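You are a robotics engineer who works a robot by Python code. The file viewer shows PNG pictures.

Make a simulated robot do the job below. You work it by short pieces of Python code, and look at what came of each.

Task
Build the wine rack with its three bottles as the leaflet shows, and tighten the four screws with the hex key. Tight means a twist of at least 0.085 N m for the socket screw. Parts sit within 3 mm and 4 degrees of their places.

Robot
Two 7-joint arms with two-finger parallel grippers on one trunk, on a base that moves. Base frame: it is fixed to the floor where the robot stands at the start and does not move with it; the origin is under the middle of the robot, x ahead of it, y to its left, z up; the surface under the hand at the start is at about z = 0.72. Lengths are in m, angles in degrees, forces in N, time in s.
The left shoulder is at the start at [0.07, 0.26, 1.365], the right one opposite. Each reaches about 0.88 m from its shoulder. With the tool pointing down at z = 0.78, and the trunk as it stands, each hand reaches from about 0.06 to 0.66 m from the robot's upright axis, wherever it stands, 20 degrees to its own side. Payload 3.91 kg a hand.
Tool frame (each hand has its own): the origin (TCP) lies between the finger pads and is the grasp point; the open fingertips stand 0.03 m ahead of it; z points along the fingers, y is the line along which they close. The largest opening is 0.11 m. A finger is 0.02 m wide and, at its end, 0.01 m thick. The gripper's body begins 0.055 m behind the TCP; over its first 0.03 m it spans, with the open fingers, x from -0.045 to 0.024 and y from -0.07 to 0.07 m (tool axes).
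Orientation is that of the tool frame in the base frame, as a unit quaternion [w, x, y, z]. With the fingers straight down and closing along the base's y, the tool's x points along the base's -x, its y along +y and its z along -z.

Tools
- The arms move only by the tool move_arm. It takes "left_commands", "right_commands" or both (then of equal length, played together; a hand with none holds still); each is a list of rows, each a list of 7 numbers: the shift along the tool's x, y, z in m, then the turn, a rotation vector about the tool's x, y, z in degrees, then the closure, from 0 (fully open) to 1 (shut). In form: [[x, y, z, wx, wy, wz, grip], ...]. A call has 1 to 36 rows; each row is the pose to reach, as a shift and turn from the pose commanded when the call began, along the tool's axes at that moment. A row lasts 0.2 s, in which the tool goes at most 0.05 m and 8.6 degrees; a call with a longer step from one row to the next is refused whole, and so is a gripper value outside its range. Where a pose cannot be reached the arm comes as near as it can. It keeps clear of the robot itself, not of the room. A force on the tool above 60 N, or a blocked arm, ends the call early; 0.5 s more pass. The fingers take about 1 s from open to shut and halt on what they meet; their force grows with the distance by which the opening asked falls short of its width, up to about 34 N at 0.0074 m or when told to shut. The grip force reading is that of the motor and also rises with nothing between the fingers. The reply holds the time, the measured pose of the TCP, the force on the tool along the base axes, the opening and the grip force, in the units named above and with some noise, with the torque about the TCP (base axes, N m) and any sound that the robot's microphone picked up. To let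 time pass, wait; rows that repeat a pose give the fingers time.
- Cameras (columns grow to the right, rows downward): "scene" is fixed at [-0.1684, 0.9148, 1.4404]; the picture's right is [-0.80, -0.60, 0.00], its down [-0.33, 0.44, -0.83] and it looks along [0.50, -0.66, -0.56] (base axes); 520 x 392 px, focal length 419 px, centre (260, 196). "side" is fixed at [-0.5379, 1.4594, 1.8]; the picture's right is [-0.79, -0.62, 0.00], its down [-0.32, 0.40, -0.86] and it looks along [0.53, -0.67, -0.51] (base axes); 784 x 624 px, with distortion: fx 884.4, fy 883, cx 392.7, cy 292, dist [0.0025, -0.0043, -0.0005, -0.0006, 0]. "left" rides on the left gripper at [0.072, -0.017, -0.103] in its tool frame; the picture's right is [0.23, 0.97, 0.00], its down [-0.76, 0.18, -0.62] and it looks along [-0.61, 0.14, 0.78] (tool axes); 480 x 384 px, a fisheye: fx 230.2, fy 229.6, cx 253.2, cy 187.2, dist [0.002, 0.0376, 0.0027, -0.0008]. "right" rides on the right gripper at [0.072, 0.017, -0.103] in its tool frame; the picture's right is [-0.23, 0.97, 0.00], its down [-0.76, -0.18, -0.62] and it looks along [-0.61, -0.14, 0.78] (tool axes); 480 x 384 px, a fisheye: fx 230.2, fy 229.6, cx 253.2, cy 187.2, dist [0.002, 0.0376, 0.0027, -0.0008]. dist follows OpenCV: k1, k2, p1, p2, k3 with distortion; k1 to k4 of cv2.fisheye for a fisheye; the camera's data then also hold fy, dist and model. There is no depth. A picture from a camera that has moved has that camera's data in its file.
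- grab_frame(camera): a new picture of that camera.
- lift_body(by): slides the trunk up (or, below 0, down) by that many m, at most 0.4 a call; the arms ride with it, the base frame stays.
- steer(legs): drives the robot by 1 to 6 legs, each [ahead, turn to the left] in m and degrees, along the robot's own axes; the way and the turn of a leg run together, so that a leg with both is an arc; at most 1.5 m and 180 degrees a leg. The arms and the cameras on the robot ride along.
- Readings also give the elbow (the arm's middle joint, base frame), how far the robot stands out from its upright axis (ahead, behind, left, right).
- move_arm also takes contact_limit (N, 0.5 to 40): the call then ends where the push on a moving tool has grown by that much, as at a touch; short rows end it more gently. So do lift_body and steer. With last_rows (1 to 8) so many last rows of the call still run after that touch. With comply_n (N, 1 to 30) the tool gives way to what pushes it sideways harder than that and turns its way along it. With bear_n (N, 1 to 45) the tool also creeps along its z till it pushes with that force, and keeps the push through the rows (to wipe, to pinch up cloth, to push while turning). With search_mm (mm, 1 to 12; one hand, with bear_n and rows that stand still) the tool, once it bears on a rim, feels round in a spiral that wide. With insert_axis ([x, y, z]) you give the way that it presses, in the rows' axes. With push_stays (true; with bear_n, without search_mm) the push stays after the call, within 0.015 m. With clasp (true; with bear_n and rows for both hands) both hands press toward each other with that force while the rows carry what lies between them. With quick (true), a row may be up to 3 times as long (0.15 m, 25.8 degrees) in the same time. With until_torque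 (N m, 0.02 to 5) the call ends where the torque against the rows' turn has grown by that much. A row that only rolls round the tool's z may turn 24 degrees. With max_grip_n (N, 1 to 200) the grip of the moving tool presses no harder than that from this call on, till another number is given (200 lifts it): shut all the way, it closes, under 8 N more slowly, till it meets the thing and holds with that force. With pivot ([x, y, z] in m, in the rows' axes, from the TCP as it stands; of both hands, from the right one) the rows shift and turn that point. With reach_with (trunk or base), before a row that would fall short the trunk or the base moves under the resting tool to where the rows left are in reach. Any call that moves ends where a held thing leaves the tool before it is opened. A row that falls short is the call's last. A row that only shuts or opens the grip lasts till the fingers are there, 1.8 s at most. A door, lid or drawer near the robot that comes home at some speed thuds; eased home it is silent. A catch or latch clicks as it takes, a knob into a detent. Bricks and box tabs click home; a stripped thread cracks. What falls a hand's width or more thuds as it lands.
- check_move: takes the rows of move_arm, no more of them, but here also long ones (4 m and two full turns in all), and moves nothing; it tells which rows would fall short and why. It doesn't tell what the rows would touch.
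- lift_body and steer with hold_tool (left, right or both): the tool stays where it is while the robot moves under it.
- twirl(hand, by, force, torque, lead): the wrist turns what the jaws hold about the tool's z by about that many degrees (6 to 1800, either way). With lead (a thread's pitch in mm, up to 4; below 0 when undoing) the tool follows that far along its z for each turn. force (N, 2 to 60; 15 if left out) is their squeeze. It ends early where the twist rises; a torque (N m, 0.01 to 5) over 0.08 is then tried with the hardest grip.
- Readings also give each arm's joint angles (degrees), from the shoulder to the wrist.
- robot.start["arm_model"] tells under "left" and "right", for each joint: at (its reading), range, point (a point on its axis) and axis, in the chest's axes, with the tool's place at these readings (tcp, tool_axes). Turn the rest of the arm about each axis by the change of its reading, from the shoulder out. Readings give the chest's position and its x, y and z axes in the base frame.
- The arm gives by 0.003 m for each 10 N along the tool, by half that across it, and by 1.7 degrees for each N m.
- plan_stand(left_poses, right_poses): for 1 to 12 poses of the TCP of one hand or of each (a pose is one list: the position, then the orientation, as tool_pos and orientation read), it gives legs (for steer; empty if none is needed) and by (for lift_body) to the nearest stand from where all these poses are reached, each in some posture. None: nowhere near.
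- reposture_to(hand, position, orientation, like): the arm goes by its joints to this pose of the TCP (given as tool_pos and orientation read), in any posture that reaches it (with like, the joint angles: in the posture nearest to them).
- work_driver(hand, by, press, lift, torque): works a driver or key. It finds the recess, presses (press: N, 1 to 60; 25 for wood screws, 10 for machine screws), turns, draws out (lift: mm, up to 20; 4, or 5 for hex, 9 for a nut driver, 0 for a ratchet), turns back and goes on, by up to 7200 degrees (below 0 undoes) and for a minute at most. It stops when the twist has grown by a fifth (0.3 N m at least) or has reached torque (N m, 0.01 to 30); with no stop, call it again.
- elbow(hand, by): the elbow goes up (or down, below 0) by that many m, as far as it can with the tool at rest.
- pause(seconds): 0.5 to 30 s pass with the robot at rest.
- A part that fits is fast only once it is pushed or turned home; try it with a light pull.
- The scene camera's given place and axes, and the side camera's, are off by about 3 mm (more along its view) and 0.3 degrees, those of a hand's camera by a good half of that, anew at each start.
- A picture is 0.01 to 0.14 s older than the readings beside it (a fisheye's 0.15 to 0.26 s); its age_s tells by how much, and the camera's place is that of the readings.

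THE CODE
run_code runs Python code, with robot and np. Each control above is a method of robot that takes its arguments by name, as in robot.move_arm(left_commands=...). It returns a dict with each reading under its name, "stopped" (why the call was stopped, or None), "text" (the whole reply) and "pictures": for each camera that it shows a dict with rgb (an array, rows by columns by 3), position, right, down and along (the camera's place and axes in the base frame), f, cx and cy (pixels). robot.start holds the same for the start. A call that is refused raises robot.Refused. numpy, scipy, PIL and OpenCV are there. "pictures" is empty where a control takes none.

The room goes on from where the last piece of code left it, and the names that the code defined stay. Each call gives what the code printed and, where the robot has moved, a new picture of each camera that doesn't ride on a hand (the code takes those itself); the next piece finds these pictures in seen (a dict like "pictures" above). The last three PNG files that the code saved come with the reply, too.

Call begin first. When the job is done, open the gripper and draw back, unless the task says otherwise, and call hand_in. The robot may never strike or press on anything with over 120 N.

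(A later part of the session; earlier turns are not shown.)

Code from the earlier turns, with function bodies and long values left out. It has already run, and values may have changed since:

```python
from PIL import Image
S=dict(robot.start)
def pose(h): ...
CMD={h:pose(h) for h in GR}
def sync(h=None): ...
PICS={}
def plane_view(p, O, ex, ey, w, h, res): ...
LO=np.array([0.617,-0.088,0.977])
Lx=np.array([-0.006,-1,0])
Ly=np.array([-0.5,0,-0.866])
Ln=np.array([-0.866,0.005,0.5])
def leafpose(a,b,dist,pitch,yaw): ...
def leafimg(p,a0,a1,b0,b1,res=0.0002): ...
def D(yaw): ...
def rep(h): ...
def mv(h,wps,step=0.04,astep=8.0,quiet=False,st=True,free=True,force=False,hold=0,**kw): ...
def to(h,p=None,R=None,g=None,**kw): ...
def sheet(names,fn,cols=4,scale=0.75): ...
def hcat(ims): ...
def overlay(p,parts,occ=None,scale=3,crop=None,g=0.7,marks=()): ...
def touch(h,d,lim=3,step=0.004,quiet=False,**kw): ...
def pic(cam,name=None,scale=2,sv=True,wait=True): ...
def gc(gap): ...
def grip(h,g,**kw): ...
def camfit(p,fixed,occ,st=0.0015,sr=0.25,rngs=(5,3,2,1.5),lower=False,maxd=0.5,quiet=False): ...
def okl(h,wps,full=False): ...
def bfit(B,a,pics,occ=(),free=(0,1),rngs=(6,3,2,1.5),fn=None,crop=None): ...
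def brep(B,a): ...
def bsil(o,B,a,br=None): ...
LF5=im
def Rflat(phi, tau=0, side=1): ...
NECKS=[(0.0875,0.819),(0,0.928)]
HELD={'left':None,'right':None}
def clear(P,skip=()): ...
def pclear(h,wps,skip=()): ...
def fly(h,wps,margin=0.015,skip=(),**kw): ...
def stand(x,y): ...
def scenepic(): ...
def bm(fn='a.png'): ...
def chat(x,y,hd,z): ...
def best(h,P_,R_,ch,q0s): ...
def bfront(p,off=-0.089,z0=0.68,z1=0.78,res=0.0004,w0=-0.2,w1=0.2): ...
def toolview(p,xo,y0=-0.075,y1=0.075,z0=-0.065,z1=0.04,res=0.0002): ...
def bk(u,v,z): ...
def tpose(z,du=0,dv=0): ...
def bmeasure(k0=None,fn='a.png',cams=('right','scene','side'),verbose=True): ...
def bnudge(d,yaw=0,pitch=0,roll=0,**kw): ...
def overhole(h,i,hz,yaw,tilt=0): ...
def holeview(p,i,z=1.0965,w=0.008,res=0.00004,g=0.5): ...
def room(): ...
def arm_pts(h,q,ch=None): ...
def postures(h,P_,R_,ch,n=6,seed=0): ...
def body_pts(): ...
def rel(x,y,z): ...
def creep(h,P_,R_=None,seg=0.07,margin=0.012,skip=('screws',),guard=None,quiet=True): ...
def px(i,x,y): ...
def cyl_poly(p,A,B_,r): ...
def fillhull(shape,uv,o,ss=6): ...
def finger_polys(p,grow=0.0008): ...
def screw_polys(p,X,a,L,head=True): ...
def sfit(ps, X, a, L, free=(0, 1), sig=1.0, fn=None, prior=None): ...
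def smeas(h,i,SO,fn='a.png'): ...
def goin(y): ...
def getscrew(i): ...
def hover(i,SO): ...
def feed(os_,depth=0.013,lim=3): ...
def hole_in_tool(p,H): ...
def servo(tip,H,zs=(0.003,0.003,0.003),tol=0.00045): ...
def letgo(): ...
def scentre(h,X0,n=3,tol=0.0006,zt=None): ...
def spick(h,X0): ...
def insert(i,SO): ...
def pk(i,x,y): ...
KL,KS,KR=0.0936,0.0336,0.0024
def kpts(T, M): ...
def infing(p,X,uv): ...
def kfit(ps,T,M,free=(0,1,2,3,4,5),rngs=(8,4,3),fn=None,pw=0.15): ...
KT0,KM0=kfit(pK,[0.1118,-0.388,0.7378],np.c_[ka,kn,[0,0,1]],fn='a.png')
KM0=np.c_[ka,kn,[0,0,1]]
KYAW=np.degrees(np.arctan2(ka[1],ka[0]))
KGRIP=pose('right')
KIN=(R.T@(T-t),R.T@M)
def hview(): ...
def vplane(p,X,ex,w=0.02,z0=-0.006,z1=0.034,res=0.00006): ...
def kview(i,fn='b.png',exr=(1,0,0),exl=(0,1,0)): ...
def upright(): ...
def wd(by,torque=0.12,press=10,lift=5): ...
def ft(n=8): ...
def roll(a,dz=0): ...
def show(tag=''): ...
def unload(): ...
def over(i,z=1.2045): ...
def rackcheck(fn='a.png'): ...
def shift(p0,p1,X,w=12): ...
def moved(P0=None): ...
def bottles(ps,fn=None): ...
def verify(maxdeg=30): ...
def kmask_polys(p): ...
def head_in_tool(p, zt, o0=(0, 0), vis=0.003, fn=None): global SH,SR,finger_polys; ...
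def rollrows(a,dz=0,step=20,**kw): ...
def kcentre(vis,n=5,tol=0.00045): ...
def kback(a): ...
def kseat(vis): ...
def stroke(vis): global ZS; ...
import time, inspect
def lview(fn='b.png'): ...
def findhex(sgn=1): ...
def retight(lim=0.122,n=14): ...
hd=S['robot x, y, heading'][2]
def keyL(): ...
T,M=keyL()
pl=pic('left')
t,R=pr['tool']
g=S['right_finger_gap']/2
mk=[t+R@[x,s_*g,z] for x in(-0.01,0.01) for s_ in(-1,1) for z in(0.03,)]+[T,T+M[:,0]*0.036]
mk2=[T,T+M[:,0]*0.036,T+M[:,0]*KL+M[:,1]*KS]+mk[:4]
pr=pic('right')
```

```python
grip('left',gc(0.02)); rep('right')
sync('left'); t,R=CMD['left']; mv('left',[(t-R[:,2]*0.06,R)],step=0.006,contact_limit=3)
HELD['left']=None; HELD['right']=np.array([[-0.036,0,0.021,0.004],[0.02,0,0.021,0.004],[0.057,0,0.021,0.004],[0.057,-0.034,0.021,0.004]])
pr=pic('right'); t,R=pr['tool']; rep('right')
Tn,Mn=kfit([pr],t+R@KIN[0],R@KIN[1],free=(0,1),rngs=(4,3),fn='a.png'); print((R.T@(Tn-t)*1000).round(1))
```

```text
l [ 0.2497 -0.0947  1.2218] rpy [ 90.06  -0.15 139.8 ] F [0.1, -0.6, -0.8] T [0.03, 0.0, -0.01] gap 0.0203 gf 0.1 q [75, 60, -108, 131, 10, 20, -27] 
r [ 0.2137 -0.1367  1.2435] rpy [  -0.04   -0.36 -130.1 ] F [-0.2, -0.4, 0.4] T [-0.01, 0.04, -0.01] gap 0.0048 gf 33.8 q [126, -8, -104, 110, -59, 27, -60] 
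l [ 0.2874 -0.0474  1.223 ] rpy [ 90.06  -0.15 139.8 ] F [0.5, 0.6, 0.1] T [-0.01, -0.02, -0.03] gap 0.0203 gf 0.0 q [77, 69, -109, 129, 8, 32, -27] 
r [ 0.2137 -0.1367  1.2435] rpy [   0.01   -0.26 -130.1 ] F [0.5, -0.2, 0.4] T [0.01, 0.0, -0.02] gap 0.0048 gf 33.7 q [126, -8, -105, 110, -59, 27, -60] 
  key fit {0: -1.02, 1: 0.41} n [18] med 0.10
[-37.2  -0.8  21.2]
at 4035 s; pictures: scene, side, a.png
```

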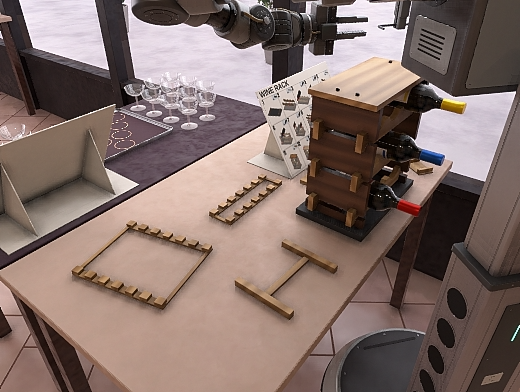

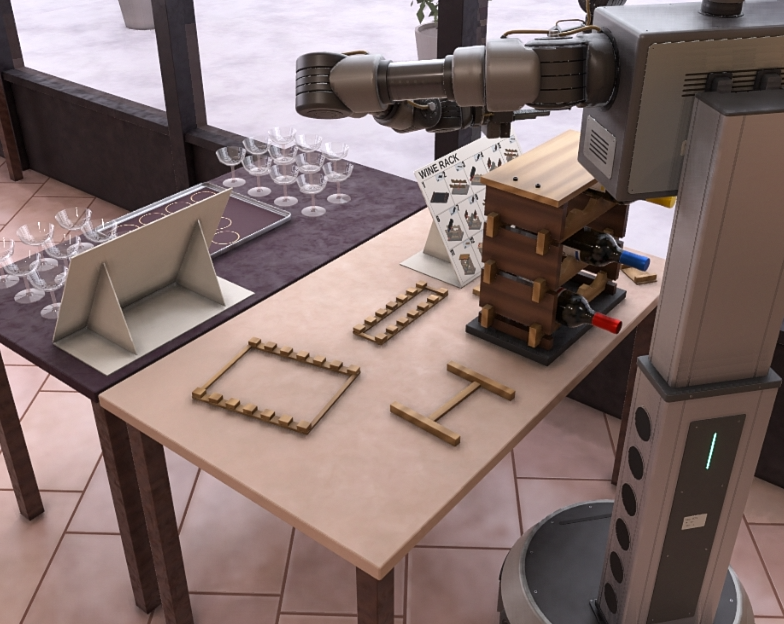

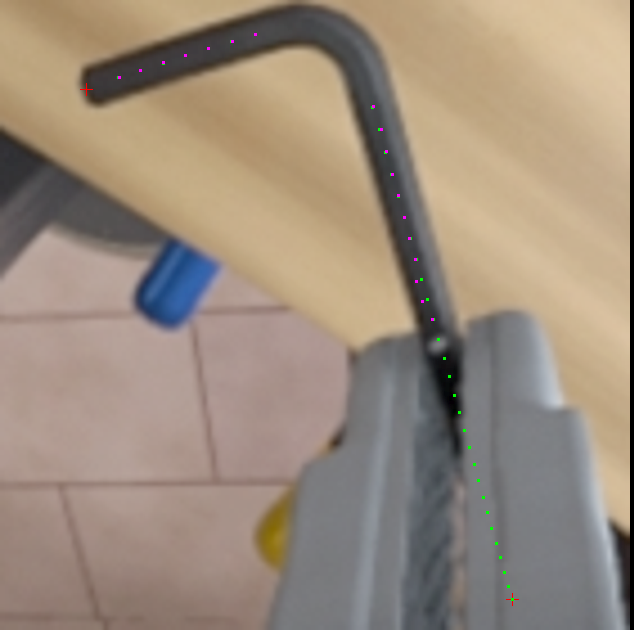

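```python
KIN2=(R.T@(Tn-t),R.T@Mn)
t,R=CMD['left']; fly('left',[(rel(0.39,0.24,1.29),Rflat(hd-90,25,1))])
Rk=KGRIP[1]; Pk=KGRIP[0]
W=[([0.18,-0.25,1.25],D(-160)),([0.14,-0.42,1.2],D(-200)),([0.14,-0.415,1.05],D(KYAW-180))]
print(pclear('right',W),okl('right',W+[(Pk,D(KYAW-180))],True))
fly('right',W); print(clear(body_pts()),S['right_elbow'])
```

```text
l [0.3414 0.0007 1.2908] rpy [ 64.97   0.31 140.15] F [-0.4, 0.1, -0.4] T [0.0, 0.02, 0.02] gap 0.0203 gf 0.0 q [102, 79, -98, 131, -29, 36, -14] 
(0.061, 'rack') 19 rows: every row is in reach
r [ 0.1418 -0.4145  1.0509] rpy [  0.15   0.29 145.31] F [-0.1, -0.3, -0.2] T [0.03, 0.0, -0.03] gap 0.0048 gf 34.2 q [101, 25, -123, 106, -60, 2, -17] 
(0.061, 'rack') [-0.0385, -0.5087, 1.4336]
at 4042 s; pictures: scene, side
```

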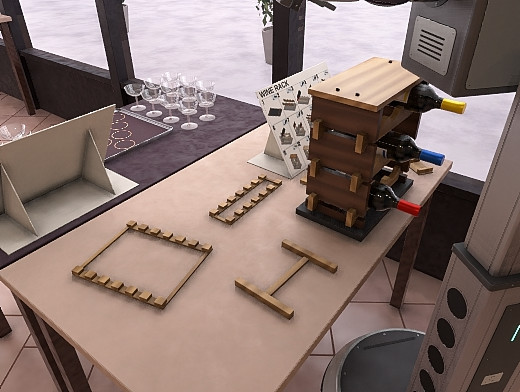

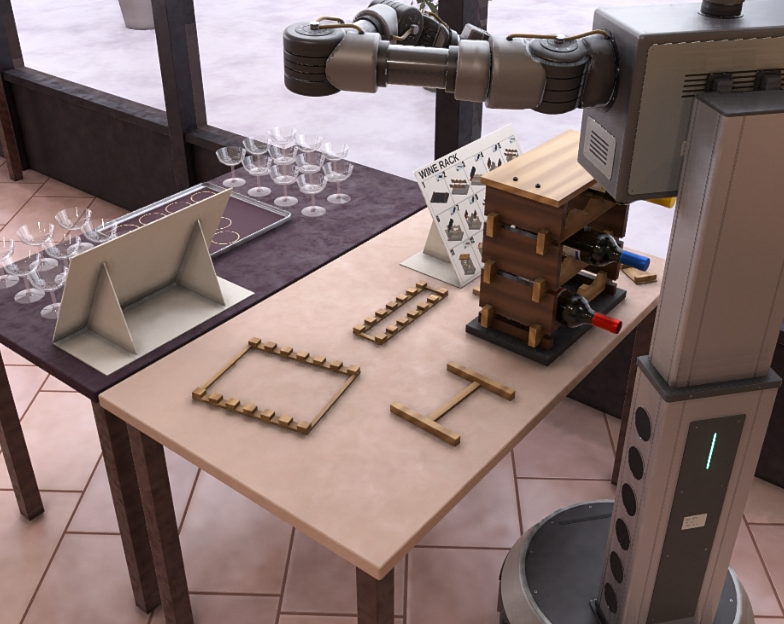

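```python
fly('right',[([0.14,-0.41,0.92],D(KYAW-180))]); print(clear(body_pts()),S['right_elbow'])
fly('right',[(Pk+[0,0,0.045],D(KYAW-180))],step=0.02); print(clear(body_pts()),S['right_elbow'],S['chest position'])
pr=pic('right')
def kmarks(T,M): return [T+M[:,0]*s for s in np.arange(0,KL,0.01)]+[T+M[:,0]*KL+M[:,1]*s for s in np.arange(0,KS+0.001,0.0085)]
overlay(pr,[],scale=4,crop=(130,10,350,240),marks=kmarks(KT0,KM0)).save('a.png')
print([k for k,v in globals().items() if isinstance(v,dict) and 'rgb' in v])
```

```text
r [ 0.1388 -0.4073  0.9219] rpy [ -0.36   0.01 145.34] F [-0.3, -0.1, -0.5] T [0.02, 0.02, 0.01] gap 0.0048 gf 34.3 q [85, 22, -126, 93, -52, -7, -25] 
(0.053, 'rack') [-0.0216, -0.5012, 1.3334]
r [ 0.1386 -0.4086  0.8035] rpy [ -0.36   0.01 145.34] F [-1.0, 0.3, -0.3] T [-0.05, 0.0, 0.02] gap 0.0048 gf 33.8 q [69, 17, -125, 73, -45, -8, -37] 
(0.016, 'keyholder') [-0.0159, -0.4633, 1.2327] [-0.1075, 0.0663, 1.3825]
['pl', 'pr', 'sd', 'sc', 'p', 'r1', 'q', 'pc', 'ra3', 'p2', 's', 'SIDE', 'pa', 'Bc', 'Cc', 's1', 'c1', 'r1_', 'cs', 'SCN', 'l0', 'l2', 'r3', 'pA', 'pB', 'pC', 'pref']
at 4048 s; pictures: scene, side, a.png
```

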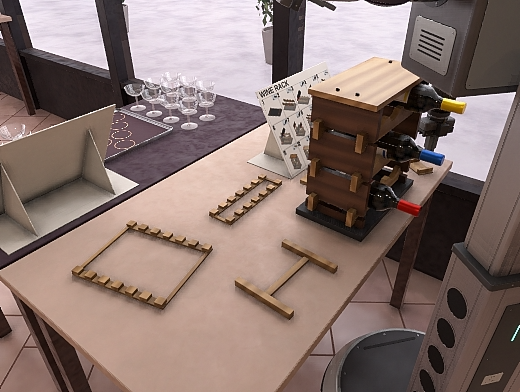

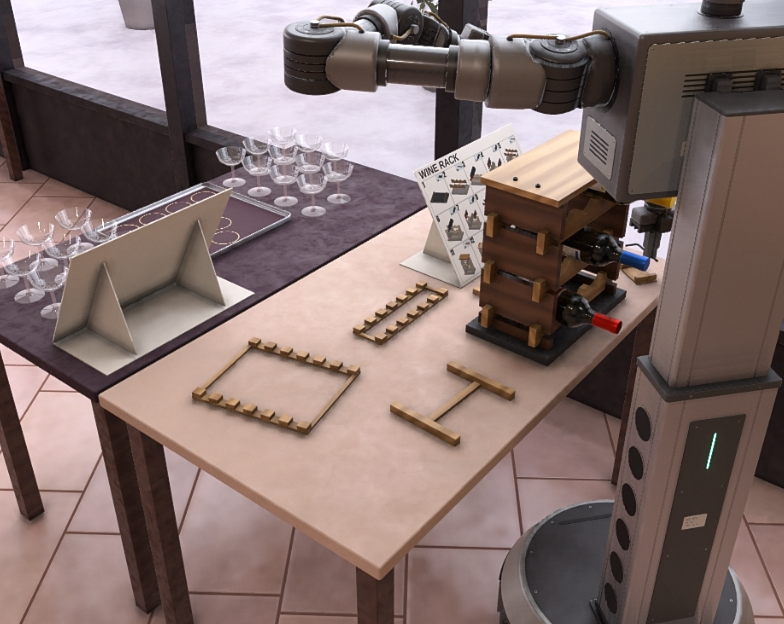

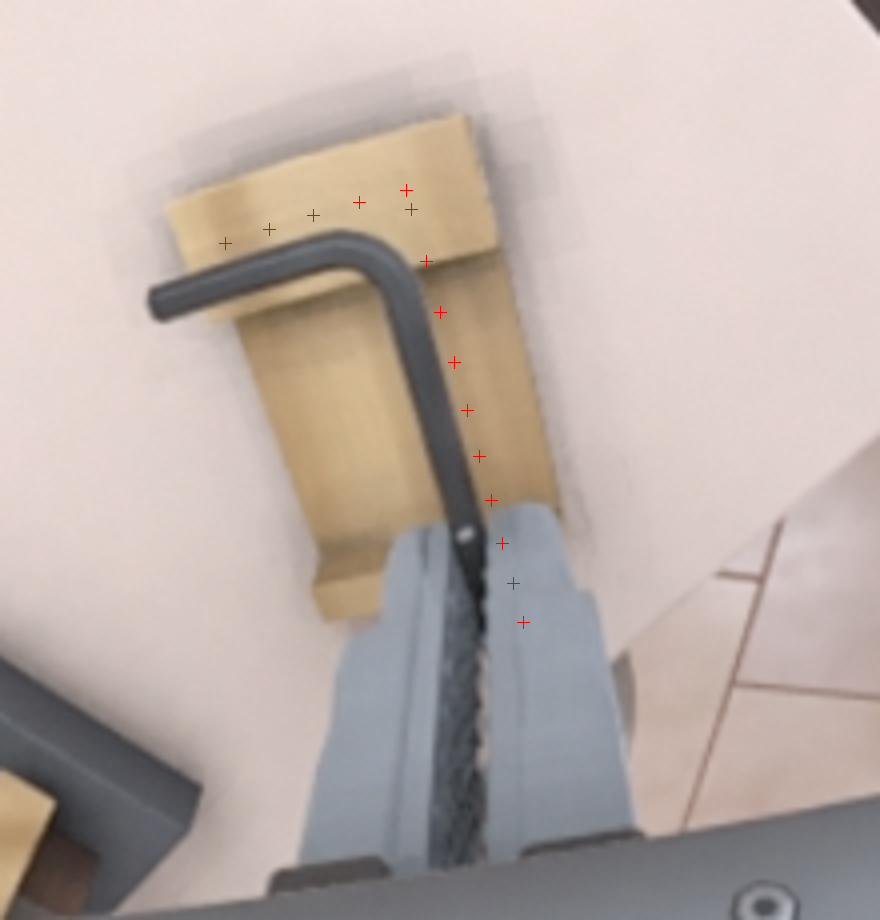

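```python
to('right',Pk+[0.0006,-0.0004,0.012],D(KYAW-180),step=0.006,contact_limit=3)
pr=pic('right'); overlay(pr,[],scale=4,crop=(130,10,350,240),marks=kmarks(KT0,KM0)).save('b.png')
touch('right',[0,0,-0.0155],lim=1.5,step=0.001)
pr=pic('right'); overlay(pr,[],scale=4,crop=(130,10,350,240),marks=kmarks(KT0,KM0)).save('a.png')
```

```text
r [ 0.1397 -0.4089  0.7705] rpy [ -0.36   0.01 145.34] F [-0.3, 0.4, -0.3] T [-0.01, 0.0, 0.0] gap 0.0048 gf 34.1 q [65, 15, -126, 65, -43, -6, -40] 
  ! stopped in row 11 (right hand): the force on the tool changed by as much as was asked; the commanded pose now lies on the row's line, as far along as the tool got []
touch [ 0.1402 -0.4086  0.7616] [0.7, -0.7, 0.5] -> r [ 0.1403 -0.4085  0.7616] rpy [ -0.11  -0.03 145.09] F [0.0, 0.3, 0.4] T [0.01, 0.03, 0.01] gap 0.0048 gf 34.3 q [64, 14, -124, 62, -43, -6, -42]
at 4055 s; pictures: scene, side, b.png, a.png
```

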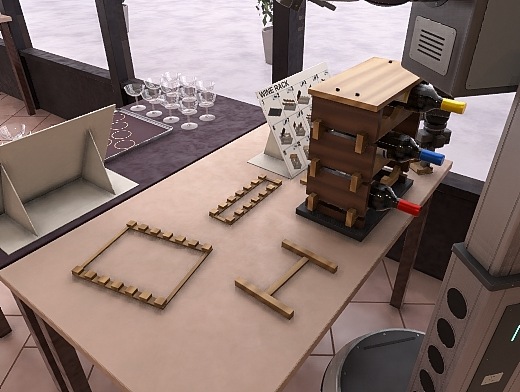

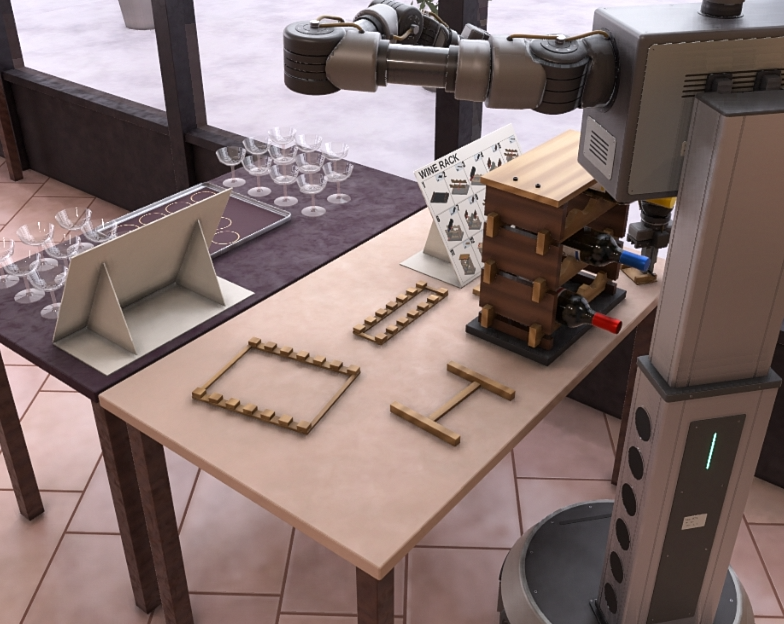

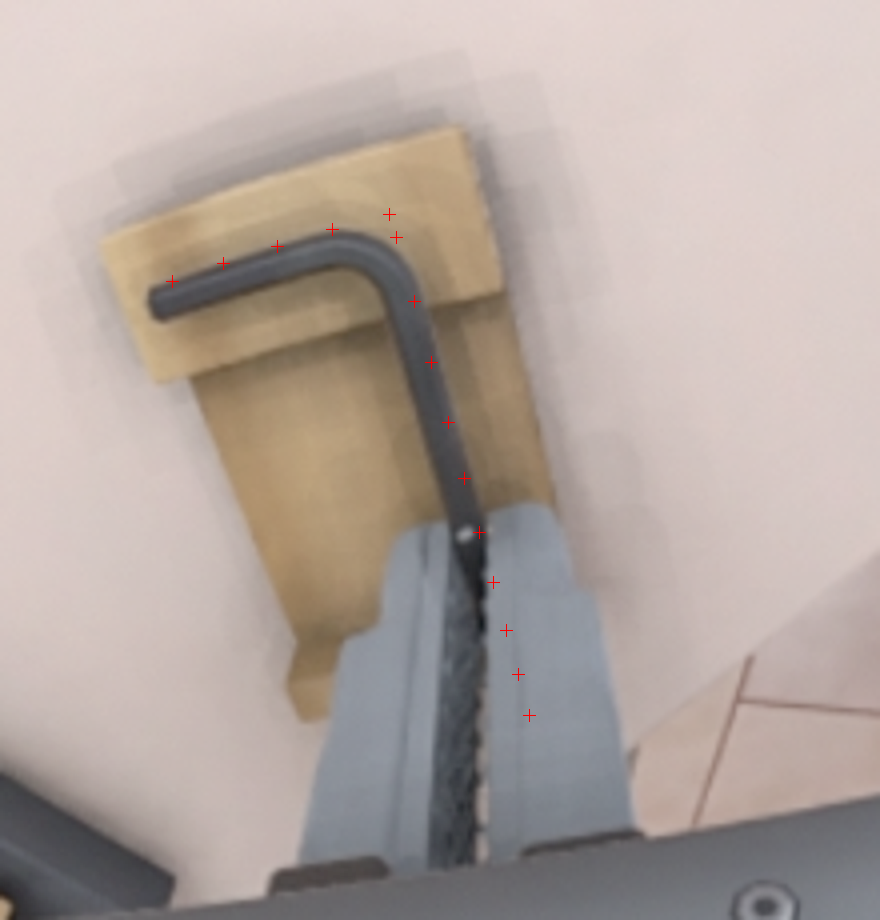

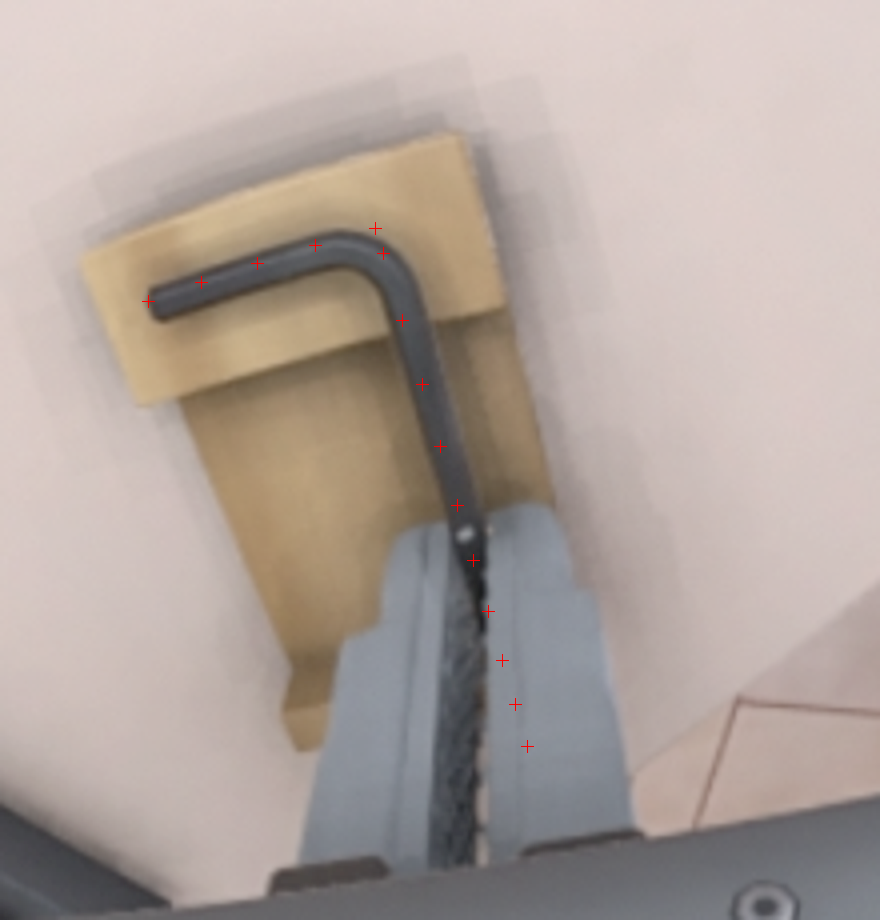

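```python
to('right',CMD['right'][0]+[0,0,-0.001],free=False,step=0.001)
grip('right',gc(0.02)); HELD['right']=None
t,R=CMD['right']; mv('right',[(t+[0,0,0.04],R)],step=0.006,contact_limit=3,free=False)
grip('right',gc(0.06))
pr=pic('right'); overlay(pr,[],scale=4,crop=(130,10,350,240),marks=kmarks(KT0,KM0)).save('a.png')
```

```text
r [ 0.1404 -0.4085  0.7615] rpy [ -0.11  -0.03 144.98] F [-0.5, 0.2, 2.3] T [0.01, 0.06, -0.01] gap 0.0048 gf 33.9 q [64, 14, -124, 62, -44, -6, -42] 
r [ 0.14   -0.4088  0.76  ] rpy [ -0.11  -0.03 144.98] F [0.0, 1.2, 0.6] T [-0.01, -0.02, 0.02] gap 0.0193 gf 0.1 q [63, 14, -124, 62, -43, -6, -42] 
r [ 0.1396 -0.4073  0.7999] rpy [ -0.07  -0.14 144.98] F [0.2, -0.4, -0.1] T [0.02, 0.0, -0.02] gap 0.0193 gf 0.0 q [68, 17, -122, 71, -47, -8, -39] 
r [ 0.1397 -0.4098  0.799 ] rpy [ -0.07  -0.14 144.98] F [-0.7, 1.3, -0.2] T [0.01, 0.01, 0.01] gap 0.0595 gf 0.1 q [68, 17, -122, 71, -47, -8, -39]
at 4064 s; pictures: scene, side, a.png
```

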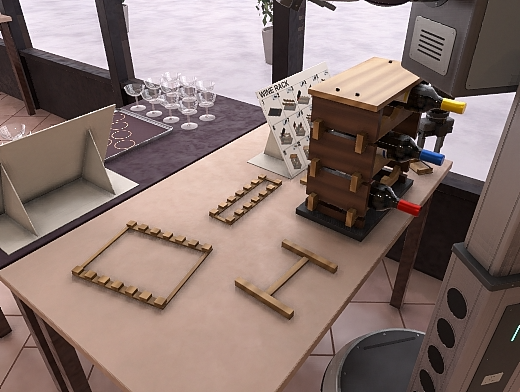

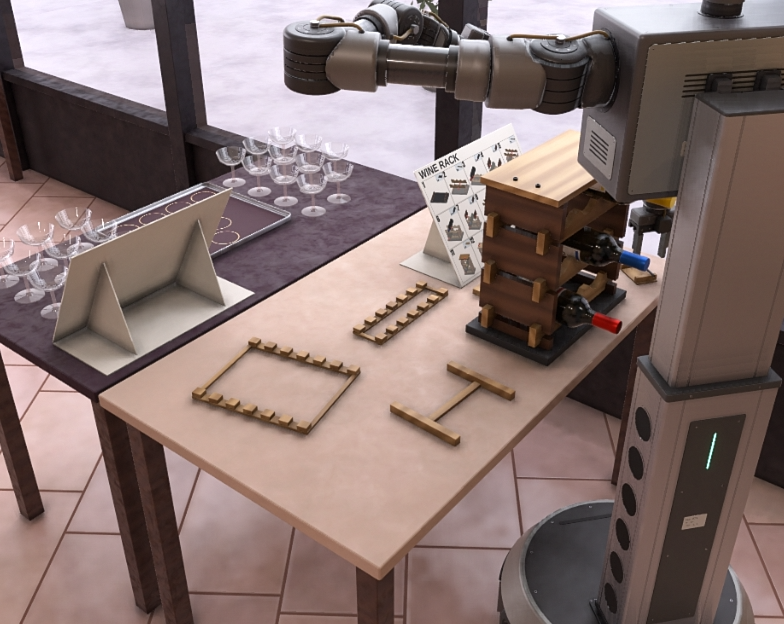

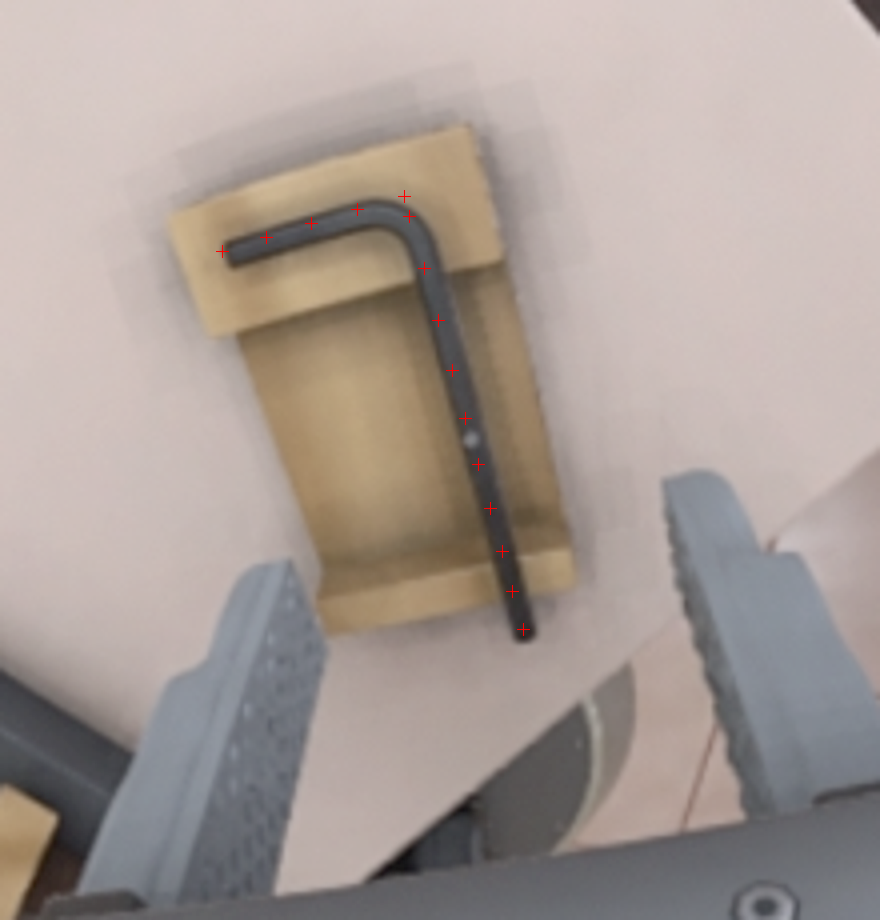

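```python
fly('right',[([0.135,-0.42,0.95],D(KYAW-180),0.0)]); print(clear(body_pts()),S['right_elbow'])
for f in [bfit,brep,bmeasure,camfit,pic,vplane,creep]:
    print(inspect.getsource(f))
print(NECKS); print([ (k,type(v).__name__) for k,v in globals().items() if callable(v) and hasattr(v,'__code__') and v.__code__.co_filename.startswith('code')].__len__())
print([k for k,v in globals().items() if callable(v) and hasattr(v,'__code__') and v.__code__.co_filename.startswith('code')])
import os; print(os.getcwd(), sorted(os.listdir('.'))[:200])
```

```text
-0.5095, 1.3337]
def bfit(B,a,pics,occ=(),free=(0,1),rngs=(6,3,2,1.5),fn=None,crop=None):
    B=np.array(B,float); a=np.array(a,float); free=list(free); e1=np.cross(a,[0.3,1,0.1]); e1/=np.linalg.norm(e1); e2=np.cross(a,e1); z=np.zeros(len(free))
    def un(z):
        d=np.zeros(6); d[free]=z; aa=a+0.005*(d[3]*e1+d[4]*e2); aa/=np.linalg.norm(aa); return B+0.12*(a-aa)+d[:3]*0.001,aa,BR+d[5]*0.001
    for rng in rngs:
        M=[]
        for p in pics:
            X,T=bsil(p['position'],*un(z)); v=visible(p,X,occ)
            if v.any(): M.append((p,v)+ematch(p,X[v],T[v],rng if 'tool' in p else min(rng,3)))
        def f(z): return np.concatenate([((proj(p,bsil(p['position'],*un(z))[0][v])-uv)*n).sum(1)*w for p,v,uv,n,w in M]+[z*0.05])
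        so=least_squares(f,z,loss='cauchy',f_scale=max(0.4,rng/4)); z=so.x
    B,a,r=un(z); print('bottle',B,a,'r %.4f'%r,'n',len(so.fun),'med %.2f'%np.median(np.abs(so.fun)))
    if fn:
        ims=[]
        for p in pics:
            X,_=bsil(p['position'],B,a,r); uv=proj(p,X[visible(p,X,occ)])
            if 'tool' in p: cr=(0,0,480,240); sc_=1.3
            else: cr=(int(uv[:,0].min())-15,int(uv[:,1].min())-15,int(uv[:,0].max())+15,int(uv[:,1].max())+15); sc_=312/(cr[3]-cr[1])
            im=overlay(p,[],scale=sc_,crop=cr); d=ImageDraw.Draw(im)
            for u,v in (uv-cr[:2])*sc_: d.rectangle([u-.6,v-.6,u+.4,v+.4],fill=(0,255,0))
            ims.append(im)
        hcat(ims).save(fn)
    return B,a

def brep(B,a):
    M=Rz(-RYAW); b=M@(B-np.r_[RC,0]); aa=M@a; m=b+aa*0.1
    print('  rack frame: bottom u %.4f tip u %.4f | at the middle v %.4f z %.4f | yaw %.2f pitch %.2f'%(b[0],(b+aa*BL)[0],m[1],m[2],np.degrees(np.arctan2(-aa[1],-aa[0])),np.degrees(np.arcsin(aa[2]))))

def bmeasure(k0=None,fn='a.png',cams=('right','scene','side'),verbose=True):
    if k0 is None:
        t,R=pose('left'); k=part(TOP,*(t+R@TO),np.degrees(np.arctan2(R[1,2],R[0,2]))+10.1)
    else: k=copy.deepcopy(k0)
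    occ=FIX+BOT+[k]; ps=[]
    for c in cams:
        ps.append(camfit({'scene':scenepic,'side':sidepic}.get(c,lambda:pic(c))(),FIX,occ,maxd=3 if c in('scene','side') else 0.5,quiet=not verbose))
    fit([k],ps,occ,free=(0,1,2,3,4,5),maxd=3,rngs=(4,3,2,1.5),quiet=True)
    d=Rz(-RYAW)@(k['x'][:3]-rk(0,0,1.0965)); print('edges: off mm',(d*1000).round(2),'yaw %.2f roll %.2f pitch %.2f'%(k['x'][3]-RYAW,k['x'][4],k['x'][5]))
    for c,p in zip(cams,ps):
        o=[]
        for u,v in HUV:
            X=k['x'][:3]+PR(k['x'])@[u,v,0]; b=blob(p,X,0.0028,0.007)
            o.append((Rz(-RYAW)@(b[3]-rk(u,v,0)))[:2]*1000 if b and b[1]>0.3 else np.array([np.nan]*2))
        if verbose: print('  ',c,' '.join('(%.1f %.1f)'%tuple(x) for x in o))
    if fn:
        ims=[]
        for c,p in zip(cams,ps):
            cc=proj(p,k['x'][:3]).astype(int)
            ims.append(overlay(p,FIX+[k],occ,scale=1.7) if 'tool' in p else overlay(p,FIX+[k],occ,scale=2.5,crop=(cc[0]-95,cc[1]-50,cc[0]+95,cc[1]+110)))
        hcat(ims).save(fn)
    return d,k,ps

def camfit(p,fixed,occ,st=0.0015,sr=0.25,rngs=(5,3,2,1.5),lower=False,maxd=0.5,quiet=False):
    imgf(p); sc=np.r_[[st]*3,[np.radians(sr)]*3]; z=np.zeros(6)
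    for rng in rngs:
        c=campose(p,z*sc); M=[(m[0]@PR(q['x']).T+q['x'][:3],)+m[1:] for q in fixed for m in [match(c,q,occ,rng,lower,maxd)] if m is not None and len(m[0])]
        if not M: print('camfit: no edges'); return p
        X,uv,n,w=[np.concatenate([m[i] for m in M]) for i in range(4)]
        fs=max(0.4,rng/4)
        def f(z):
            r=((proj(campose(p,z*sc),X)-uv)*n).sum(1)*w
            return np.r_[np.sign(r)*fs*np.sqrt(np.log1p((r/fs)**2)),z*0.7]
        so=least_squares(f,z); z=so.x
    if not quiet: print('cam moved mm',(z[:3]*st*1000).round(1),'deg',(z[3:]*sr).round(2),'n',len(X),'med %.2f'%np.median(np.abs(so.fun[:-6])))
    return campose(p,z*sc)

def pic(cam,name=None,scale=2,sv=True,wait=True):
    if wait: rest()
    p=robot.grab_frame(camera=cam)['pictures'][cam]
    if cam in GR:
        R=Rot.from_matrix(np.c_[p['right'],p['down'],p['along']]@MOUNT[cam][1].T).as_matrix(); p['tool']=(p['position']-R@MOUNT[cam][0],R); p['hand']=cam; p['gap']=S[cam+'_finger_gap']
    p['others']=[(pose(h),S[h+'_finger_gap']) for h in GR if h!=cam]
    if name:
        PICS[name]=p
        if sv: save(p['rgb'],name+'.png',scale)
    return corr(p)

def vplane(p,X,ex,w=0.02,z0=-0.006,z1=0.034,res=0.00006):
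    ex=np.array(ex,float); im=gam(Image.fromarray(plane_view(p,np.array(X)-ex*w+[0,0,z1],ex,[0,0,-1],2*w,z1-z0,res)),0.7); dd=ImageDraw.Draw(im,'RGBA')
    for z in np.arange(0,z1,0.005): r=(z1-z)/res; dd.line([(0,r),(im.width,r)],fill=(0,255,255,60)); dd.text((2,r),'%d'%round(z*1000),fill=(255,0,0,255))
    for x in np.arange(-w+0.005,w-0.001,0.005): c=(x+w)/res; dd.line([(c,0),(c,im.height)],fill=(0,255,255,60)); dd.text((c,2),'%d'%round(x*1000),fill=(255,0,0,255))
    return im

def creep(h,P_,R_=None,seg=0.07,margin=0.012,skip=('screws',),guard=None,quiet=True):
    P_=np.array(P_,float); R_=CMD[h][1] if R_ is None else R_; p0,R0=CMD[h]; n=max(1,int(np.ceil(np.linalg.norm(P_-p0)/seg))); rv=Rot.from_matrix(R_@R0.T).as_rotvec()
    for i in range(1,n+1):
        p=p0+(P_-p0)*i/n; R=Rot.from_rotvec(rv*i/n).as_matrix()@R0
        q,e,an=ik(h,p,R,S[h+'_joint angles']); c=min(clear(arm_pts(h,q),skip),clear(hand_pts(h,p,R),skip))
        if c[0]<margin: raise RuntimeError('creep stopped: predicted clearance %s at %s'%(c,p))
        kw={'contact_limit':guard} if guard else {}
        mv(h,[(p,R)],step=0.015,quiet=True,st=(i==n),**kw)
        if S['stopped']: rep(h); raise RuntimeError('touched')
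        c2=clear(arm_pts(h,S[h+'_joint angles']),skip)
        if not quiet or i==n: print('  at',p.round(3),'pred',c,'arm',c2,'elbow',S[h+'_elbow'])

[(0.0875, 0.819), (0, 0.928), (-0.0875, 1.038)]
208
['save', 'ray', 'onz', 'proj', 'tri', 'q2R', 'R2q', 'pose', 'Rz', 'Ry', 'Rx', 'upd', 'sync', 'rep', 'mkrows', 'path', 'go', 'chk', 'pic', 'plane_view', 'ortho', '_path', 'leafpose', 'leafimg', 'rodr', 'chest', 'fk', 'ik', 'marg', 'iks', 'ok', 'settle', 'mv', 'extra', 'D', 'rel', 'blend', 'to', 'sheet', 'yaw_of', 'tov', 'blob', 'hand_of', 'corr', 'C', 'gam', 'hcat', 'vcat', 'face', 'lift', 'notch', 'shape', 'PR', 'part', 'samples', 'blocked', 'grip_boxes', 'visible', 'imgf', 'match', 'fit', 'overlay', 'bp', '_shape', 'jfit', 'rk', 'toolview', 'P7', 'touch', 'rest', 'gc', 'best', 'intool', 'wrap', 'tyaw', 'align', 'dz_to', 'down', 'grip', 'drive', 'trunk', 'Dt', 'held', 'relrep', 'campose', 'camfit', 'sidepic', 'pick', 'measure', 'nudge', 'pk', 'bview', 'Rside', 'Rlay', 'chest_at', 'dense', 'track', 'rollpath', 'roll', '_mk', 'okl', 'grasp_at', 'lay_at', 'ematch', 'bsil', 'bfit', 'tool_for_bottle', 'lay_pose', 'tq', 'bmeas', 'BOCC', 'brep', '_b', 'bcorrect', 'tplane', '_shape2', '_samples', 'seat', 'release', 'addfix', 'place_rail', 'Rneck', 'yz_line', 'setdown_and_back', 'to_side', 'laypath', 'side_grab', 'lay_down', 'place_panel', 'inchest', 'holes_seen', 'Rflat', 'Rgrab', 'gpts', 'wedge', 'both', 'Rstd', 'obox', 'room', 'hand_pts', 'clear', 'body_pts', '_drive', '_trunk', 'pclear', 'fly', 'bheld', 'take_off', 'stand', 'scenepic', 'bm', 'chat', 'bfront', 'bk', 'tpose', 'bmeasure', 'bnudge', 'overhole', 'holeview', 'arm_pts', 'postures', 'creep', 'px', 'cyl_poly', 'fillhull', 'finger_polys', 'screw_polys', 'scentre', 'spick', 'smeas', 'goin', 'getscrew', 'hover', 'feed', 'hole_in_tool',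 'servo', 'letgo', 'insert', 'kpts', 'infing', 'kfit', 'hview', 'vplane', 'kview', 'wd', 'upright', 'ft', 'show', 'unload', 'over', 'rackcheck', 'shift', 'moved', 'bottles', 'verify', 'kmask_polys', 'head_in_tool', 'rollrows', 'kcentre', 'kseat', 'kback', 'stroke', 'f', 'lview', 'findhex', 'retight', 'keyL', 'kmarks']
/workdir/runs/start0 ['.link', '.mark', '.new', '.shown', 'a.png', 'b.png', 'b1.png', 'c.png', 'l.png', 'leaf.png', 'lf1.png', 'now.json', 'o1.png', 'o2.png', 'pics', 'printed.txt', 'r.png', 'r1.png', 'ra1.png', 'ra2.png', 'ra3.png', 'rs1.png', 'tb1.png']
at 4066 s; pictures: scene, side
```

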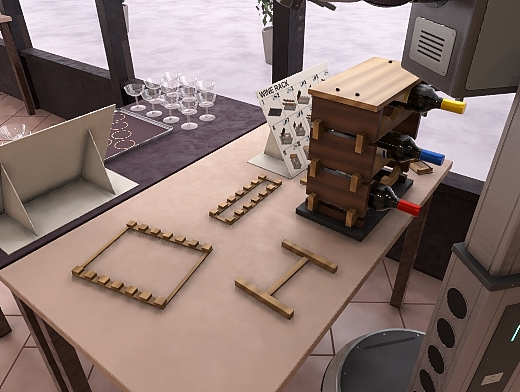

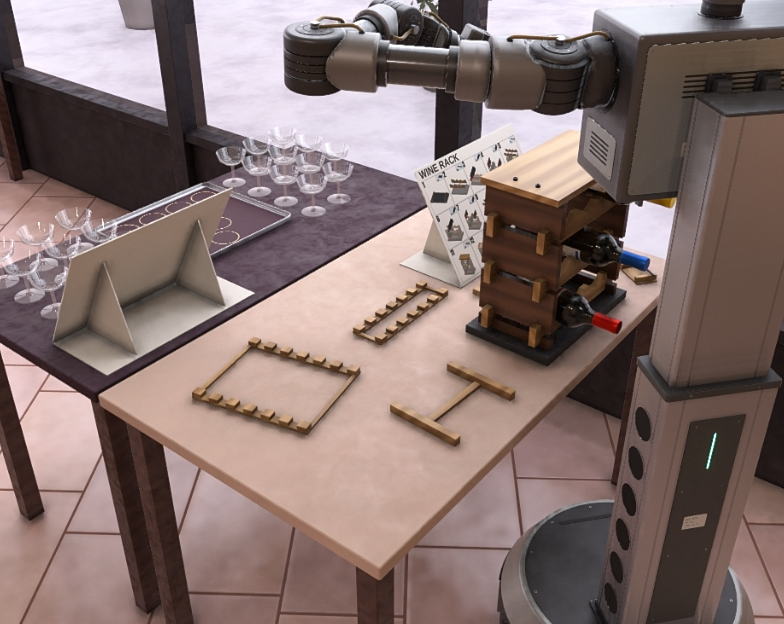

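```python
print(list(PICS.keys()))
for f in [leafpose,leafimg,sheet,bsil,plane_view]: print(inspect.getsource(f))
for n in ['leaf.png','lf1.png']: print(n,Image.open(n).size)
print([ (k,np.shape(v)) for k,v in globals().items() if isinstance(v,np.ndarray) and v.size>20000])
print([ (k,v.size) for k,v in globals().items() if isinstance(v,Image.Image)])
Image.open('leaf.png').save('a.png')
```

```text
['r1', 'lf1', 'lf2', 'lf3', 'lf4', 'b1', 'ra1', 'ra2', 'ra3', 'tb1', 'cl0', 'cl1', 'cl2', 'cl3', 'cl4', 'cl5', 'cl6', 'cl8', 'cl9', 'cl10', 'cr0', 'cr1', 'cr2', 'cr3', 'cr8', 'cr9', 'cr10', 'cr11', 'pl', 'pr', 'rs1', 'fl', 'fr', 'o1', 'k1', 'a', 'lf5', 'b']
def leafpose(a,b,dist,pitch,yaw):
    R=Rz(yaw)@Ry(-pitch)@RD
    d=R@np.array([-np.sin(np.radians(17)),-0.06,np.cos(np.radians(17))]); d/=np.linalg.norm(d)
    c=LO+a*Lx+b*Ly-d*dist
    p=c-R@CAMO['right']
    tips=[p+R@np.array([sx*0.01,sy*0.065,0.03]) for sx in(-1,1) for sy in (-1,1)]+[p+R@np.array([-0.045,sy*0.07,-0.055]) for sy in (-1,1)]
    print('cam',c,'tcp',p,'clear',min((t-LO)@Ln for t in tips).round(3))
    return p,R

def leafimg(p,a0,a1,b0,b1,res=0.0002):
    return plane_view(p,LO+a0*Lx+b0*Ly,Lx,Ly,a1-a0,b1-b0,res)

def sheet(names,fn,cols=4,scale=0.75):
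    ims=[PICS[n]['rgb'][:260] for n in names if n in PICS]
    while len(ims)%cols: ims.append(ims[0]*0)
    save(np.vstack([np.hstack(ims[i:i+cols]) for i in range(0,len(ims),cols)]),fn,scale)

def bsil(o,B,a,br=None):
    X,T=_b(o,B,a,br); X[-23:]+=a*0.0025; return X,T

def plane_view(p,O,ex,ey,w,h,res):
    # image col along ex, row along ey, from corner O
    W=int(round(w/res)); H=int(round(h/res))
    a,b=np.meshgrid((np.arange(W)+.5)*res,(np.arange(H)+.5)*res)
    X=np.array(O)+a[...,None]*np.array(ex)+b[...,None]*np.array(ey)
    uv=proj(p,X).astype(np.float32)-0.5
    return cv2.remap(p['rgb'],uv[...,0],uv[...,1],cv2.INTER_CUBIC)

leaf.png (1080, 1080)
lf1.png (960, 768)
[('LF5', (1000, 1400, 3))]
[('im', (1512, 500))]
at 4066 s; pictures: a.png
```

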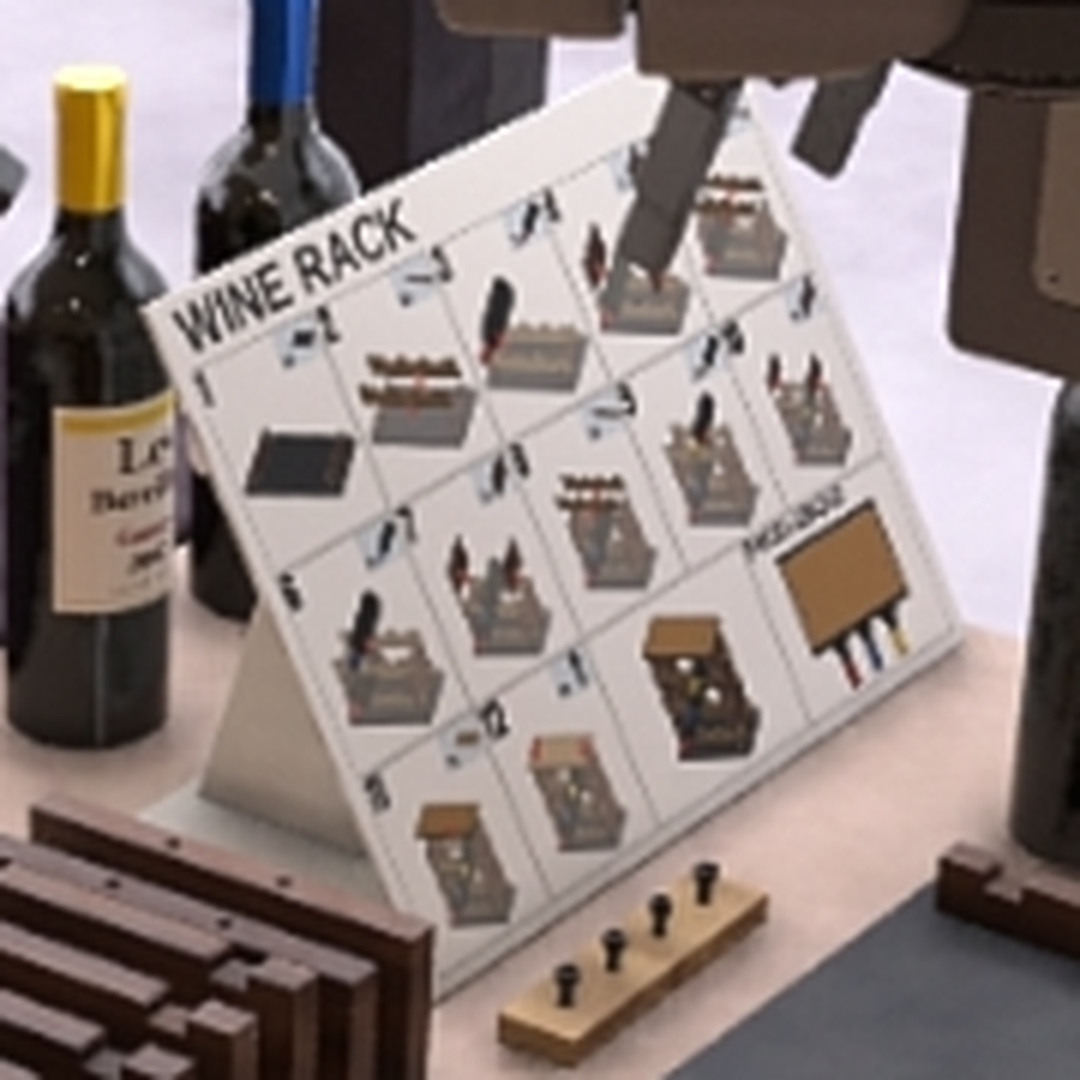

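```python
Image.fromarray(LF5).save('a.png'); sheet(['lf1','lf2','lf3','lf4','lf5'],'b.png',cols=3,scale=1.2); print(LO,Lx,Ly,Ln); print(PICS['lf5']['position'],PICS['lf5']['along'])
```

```text
Traceback (most recent call last):
  File "code276", line 1, in <module>
    Image.fromarray(LF5).save('a.png'); sheet(['lf1','lf2','lf3','lf4','lf5'],'b.png',cols=3,scale=1.2); print(LO,Lx,Ly,Ln); print(PICS['lf5']['position'],PICS['lf5']['along'])
    ~~~~~~~~~~~~~~~^^^^^
TypeError: Cannot handle this data type: (1, 1, 3), <f8
at 4066 s; pictures: none, as the robot has not moved
```

```python
print(LF5.min(),LF5.max())
Image.fromarray(np.clip(LF5,0,255).astype(np.uint8)).save('a.png'); sheet(['lf1','lf2','lf3','lf4','lf5'],'b.png',cols=3,scale=1.2); print(LO,Lx,Ly,Ln); print(PICS['lf5']['position'],PICS['lf5']['along'])
```

```text
1.75 243.5
[ 0.617 -0.088  0.977] [-0.006 -1.     0.   ] [-0.5    0.    -0.866] [-0.866  0.005  0.5  ]
[ 0.3417 -0.4453  0.824 ] [ 0.996  -0.0541 -0.0717]
at 4066 s; pictures: a.png, b.png
```

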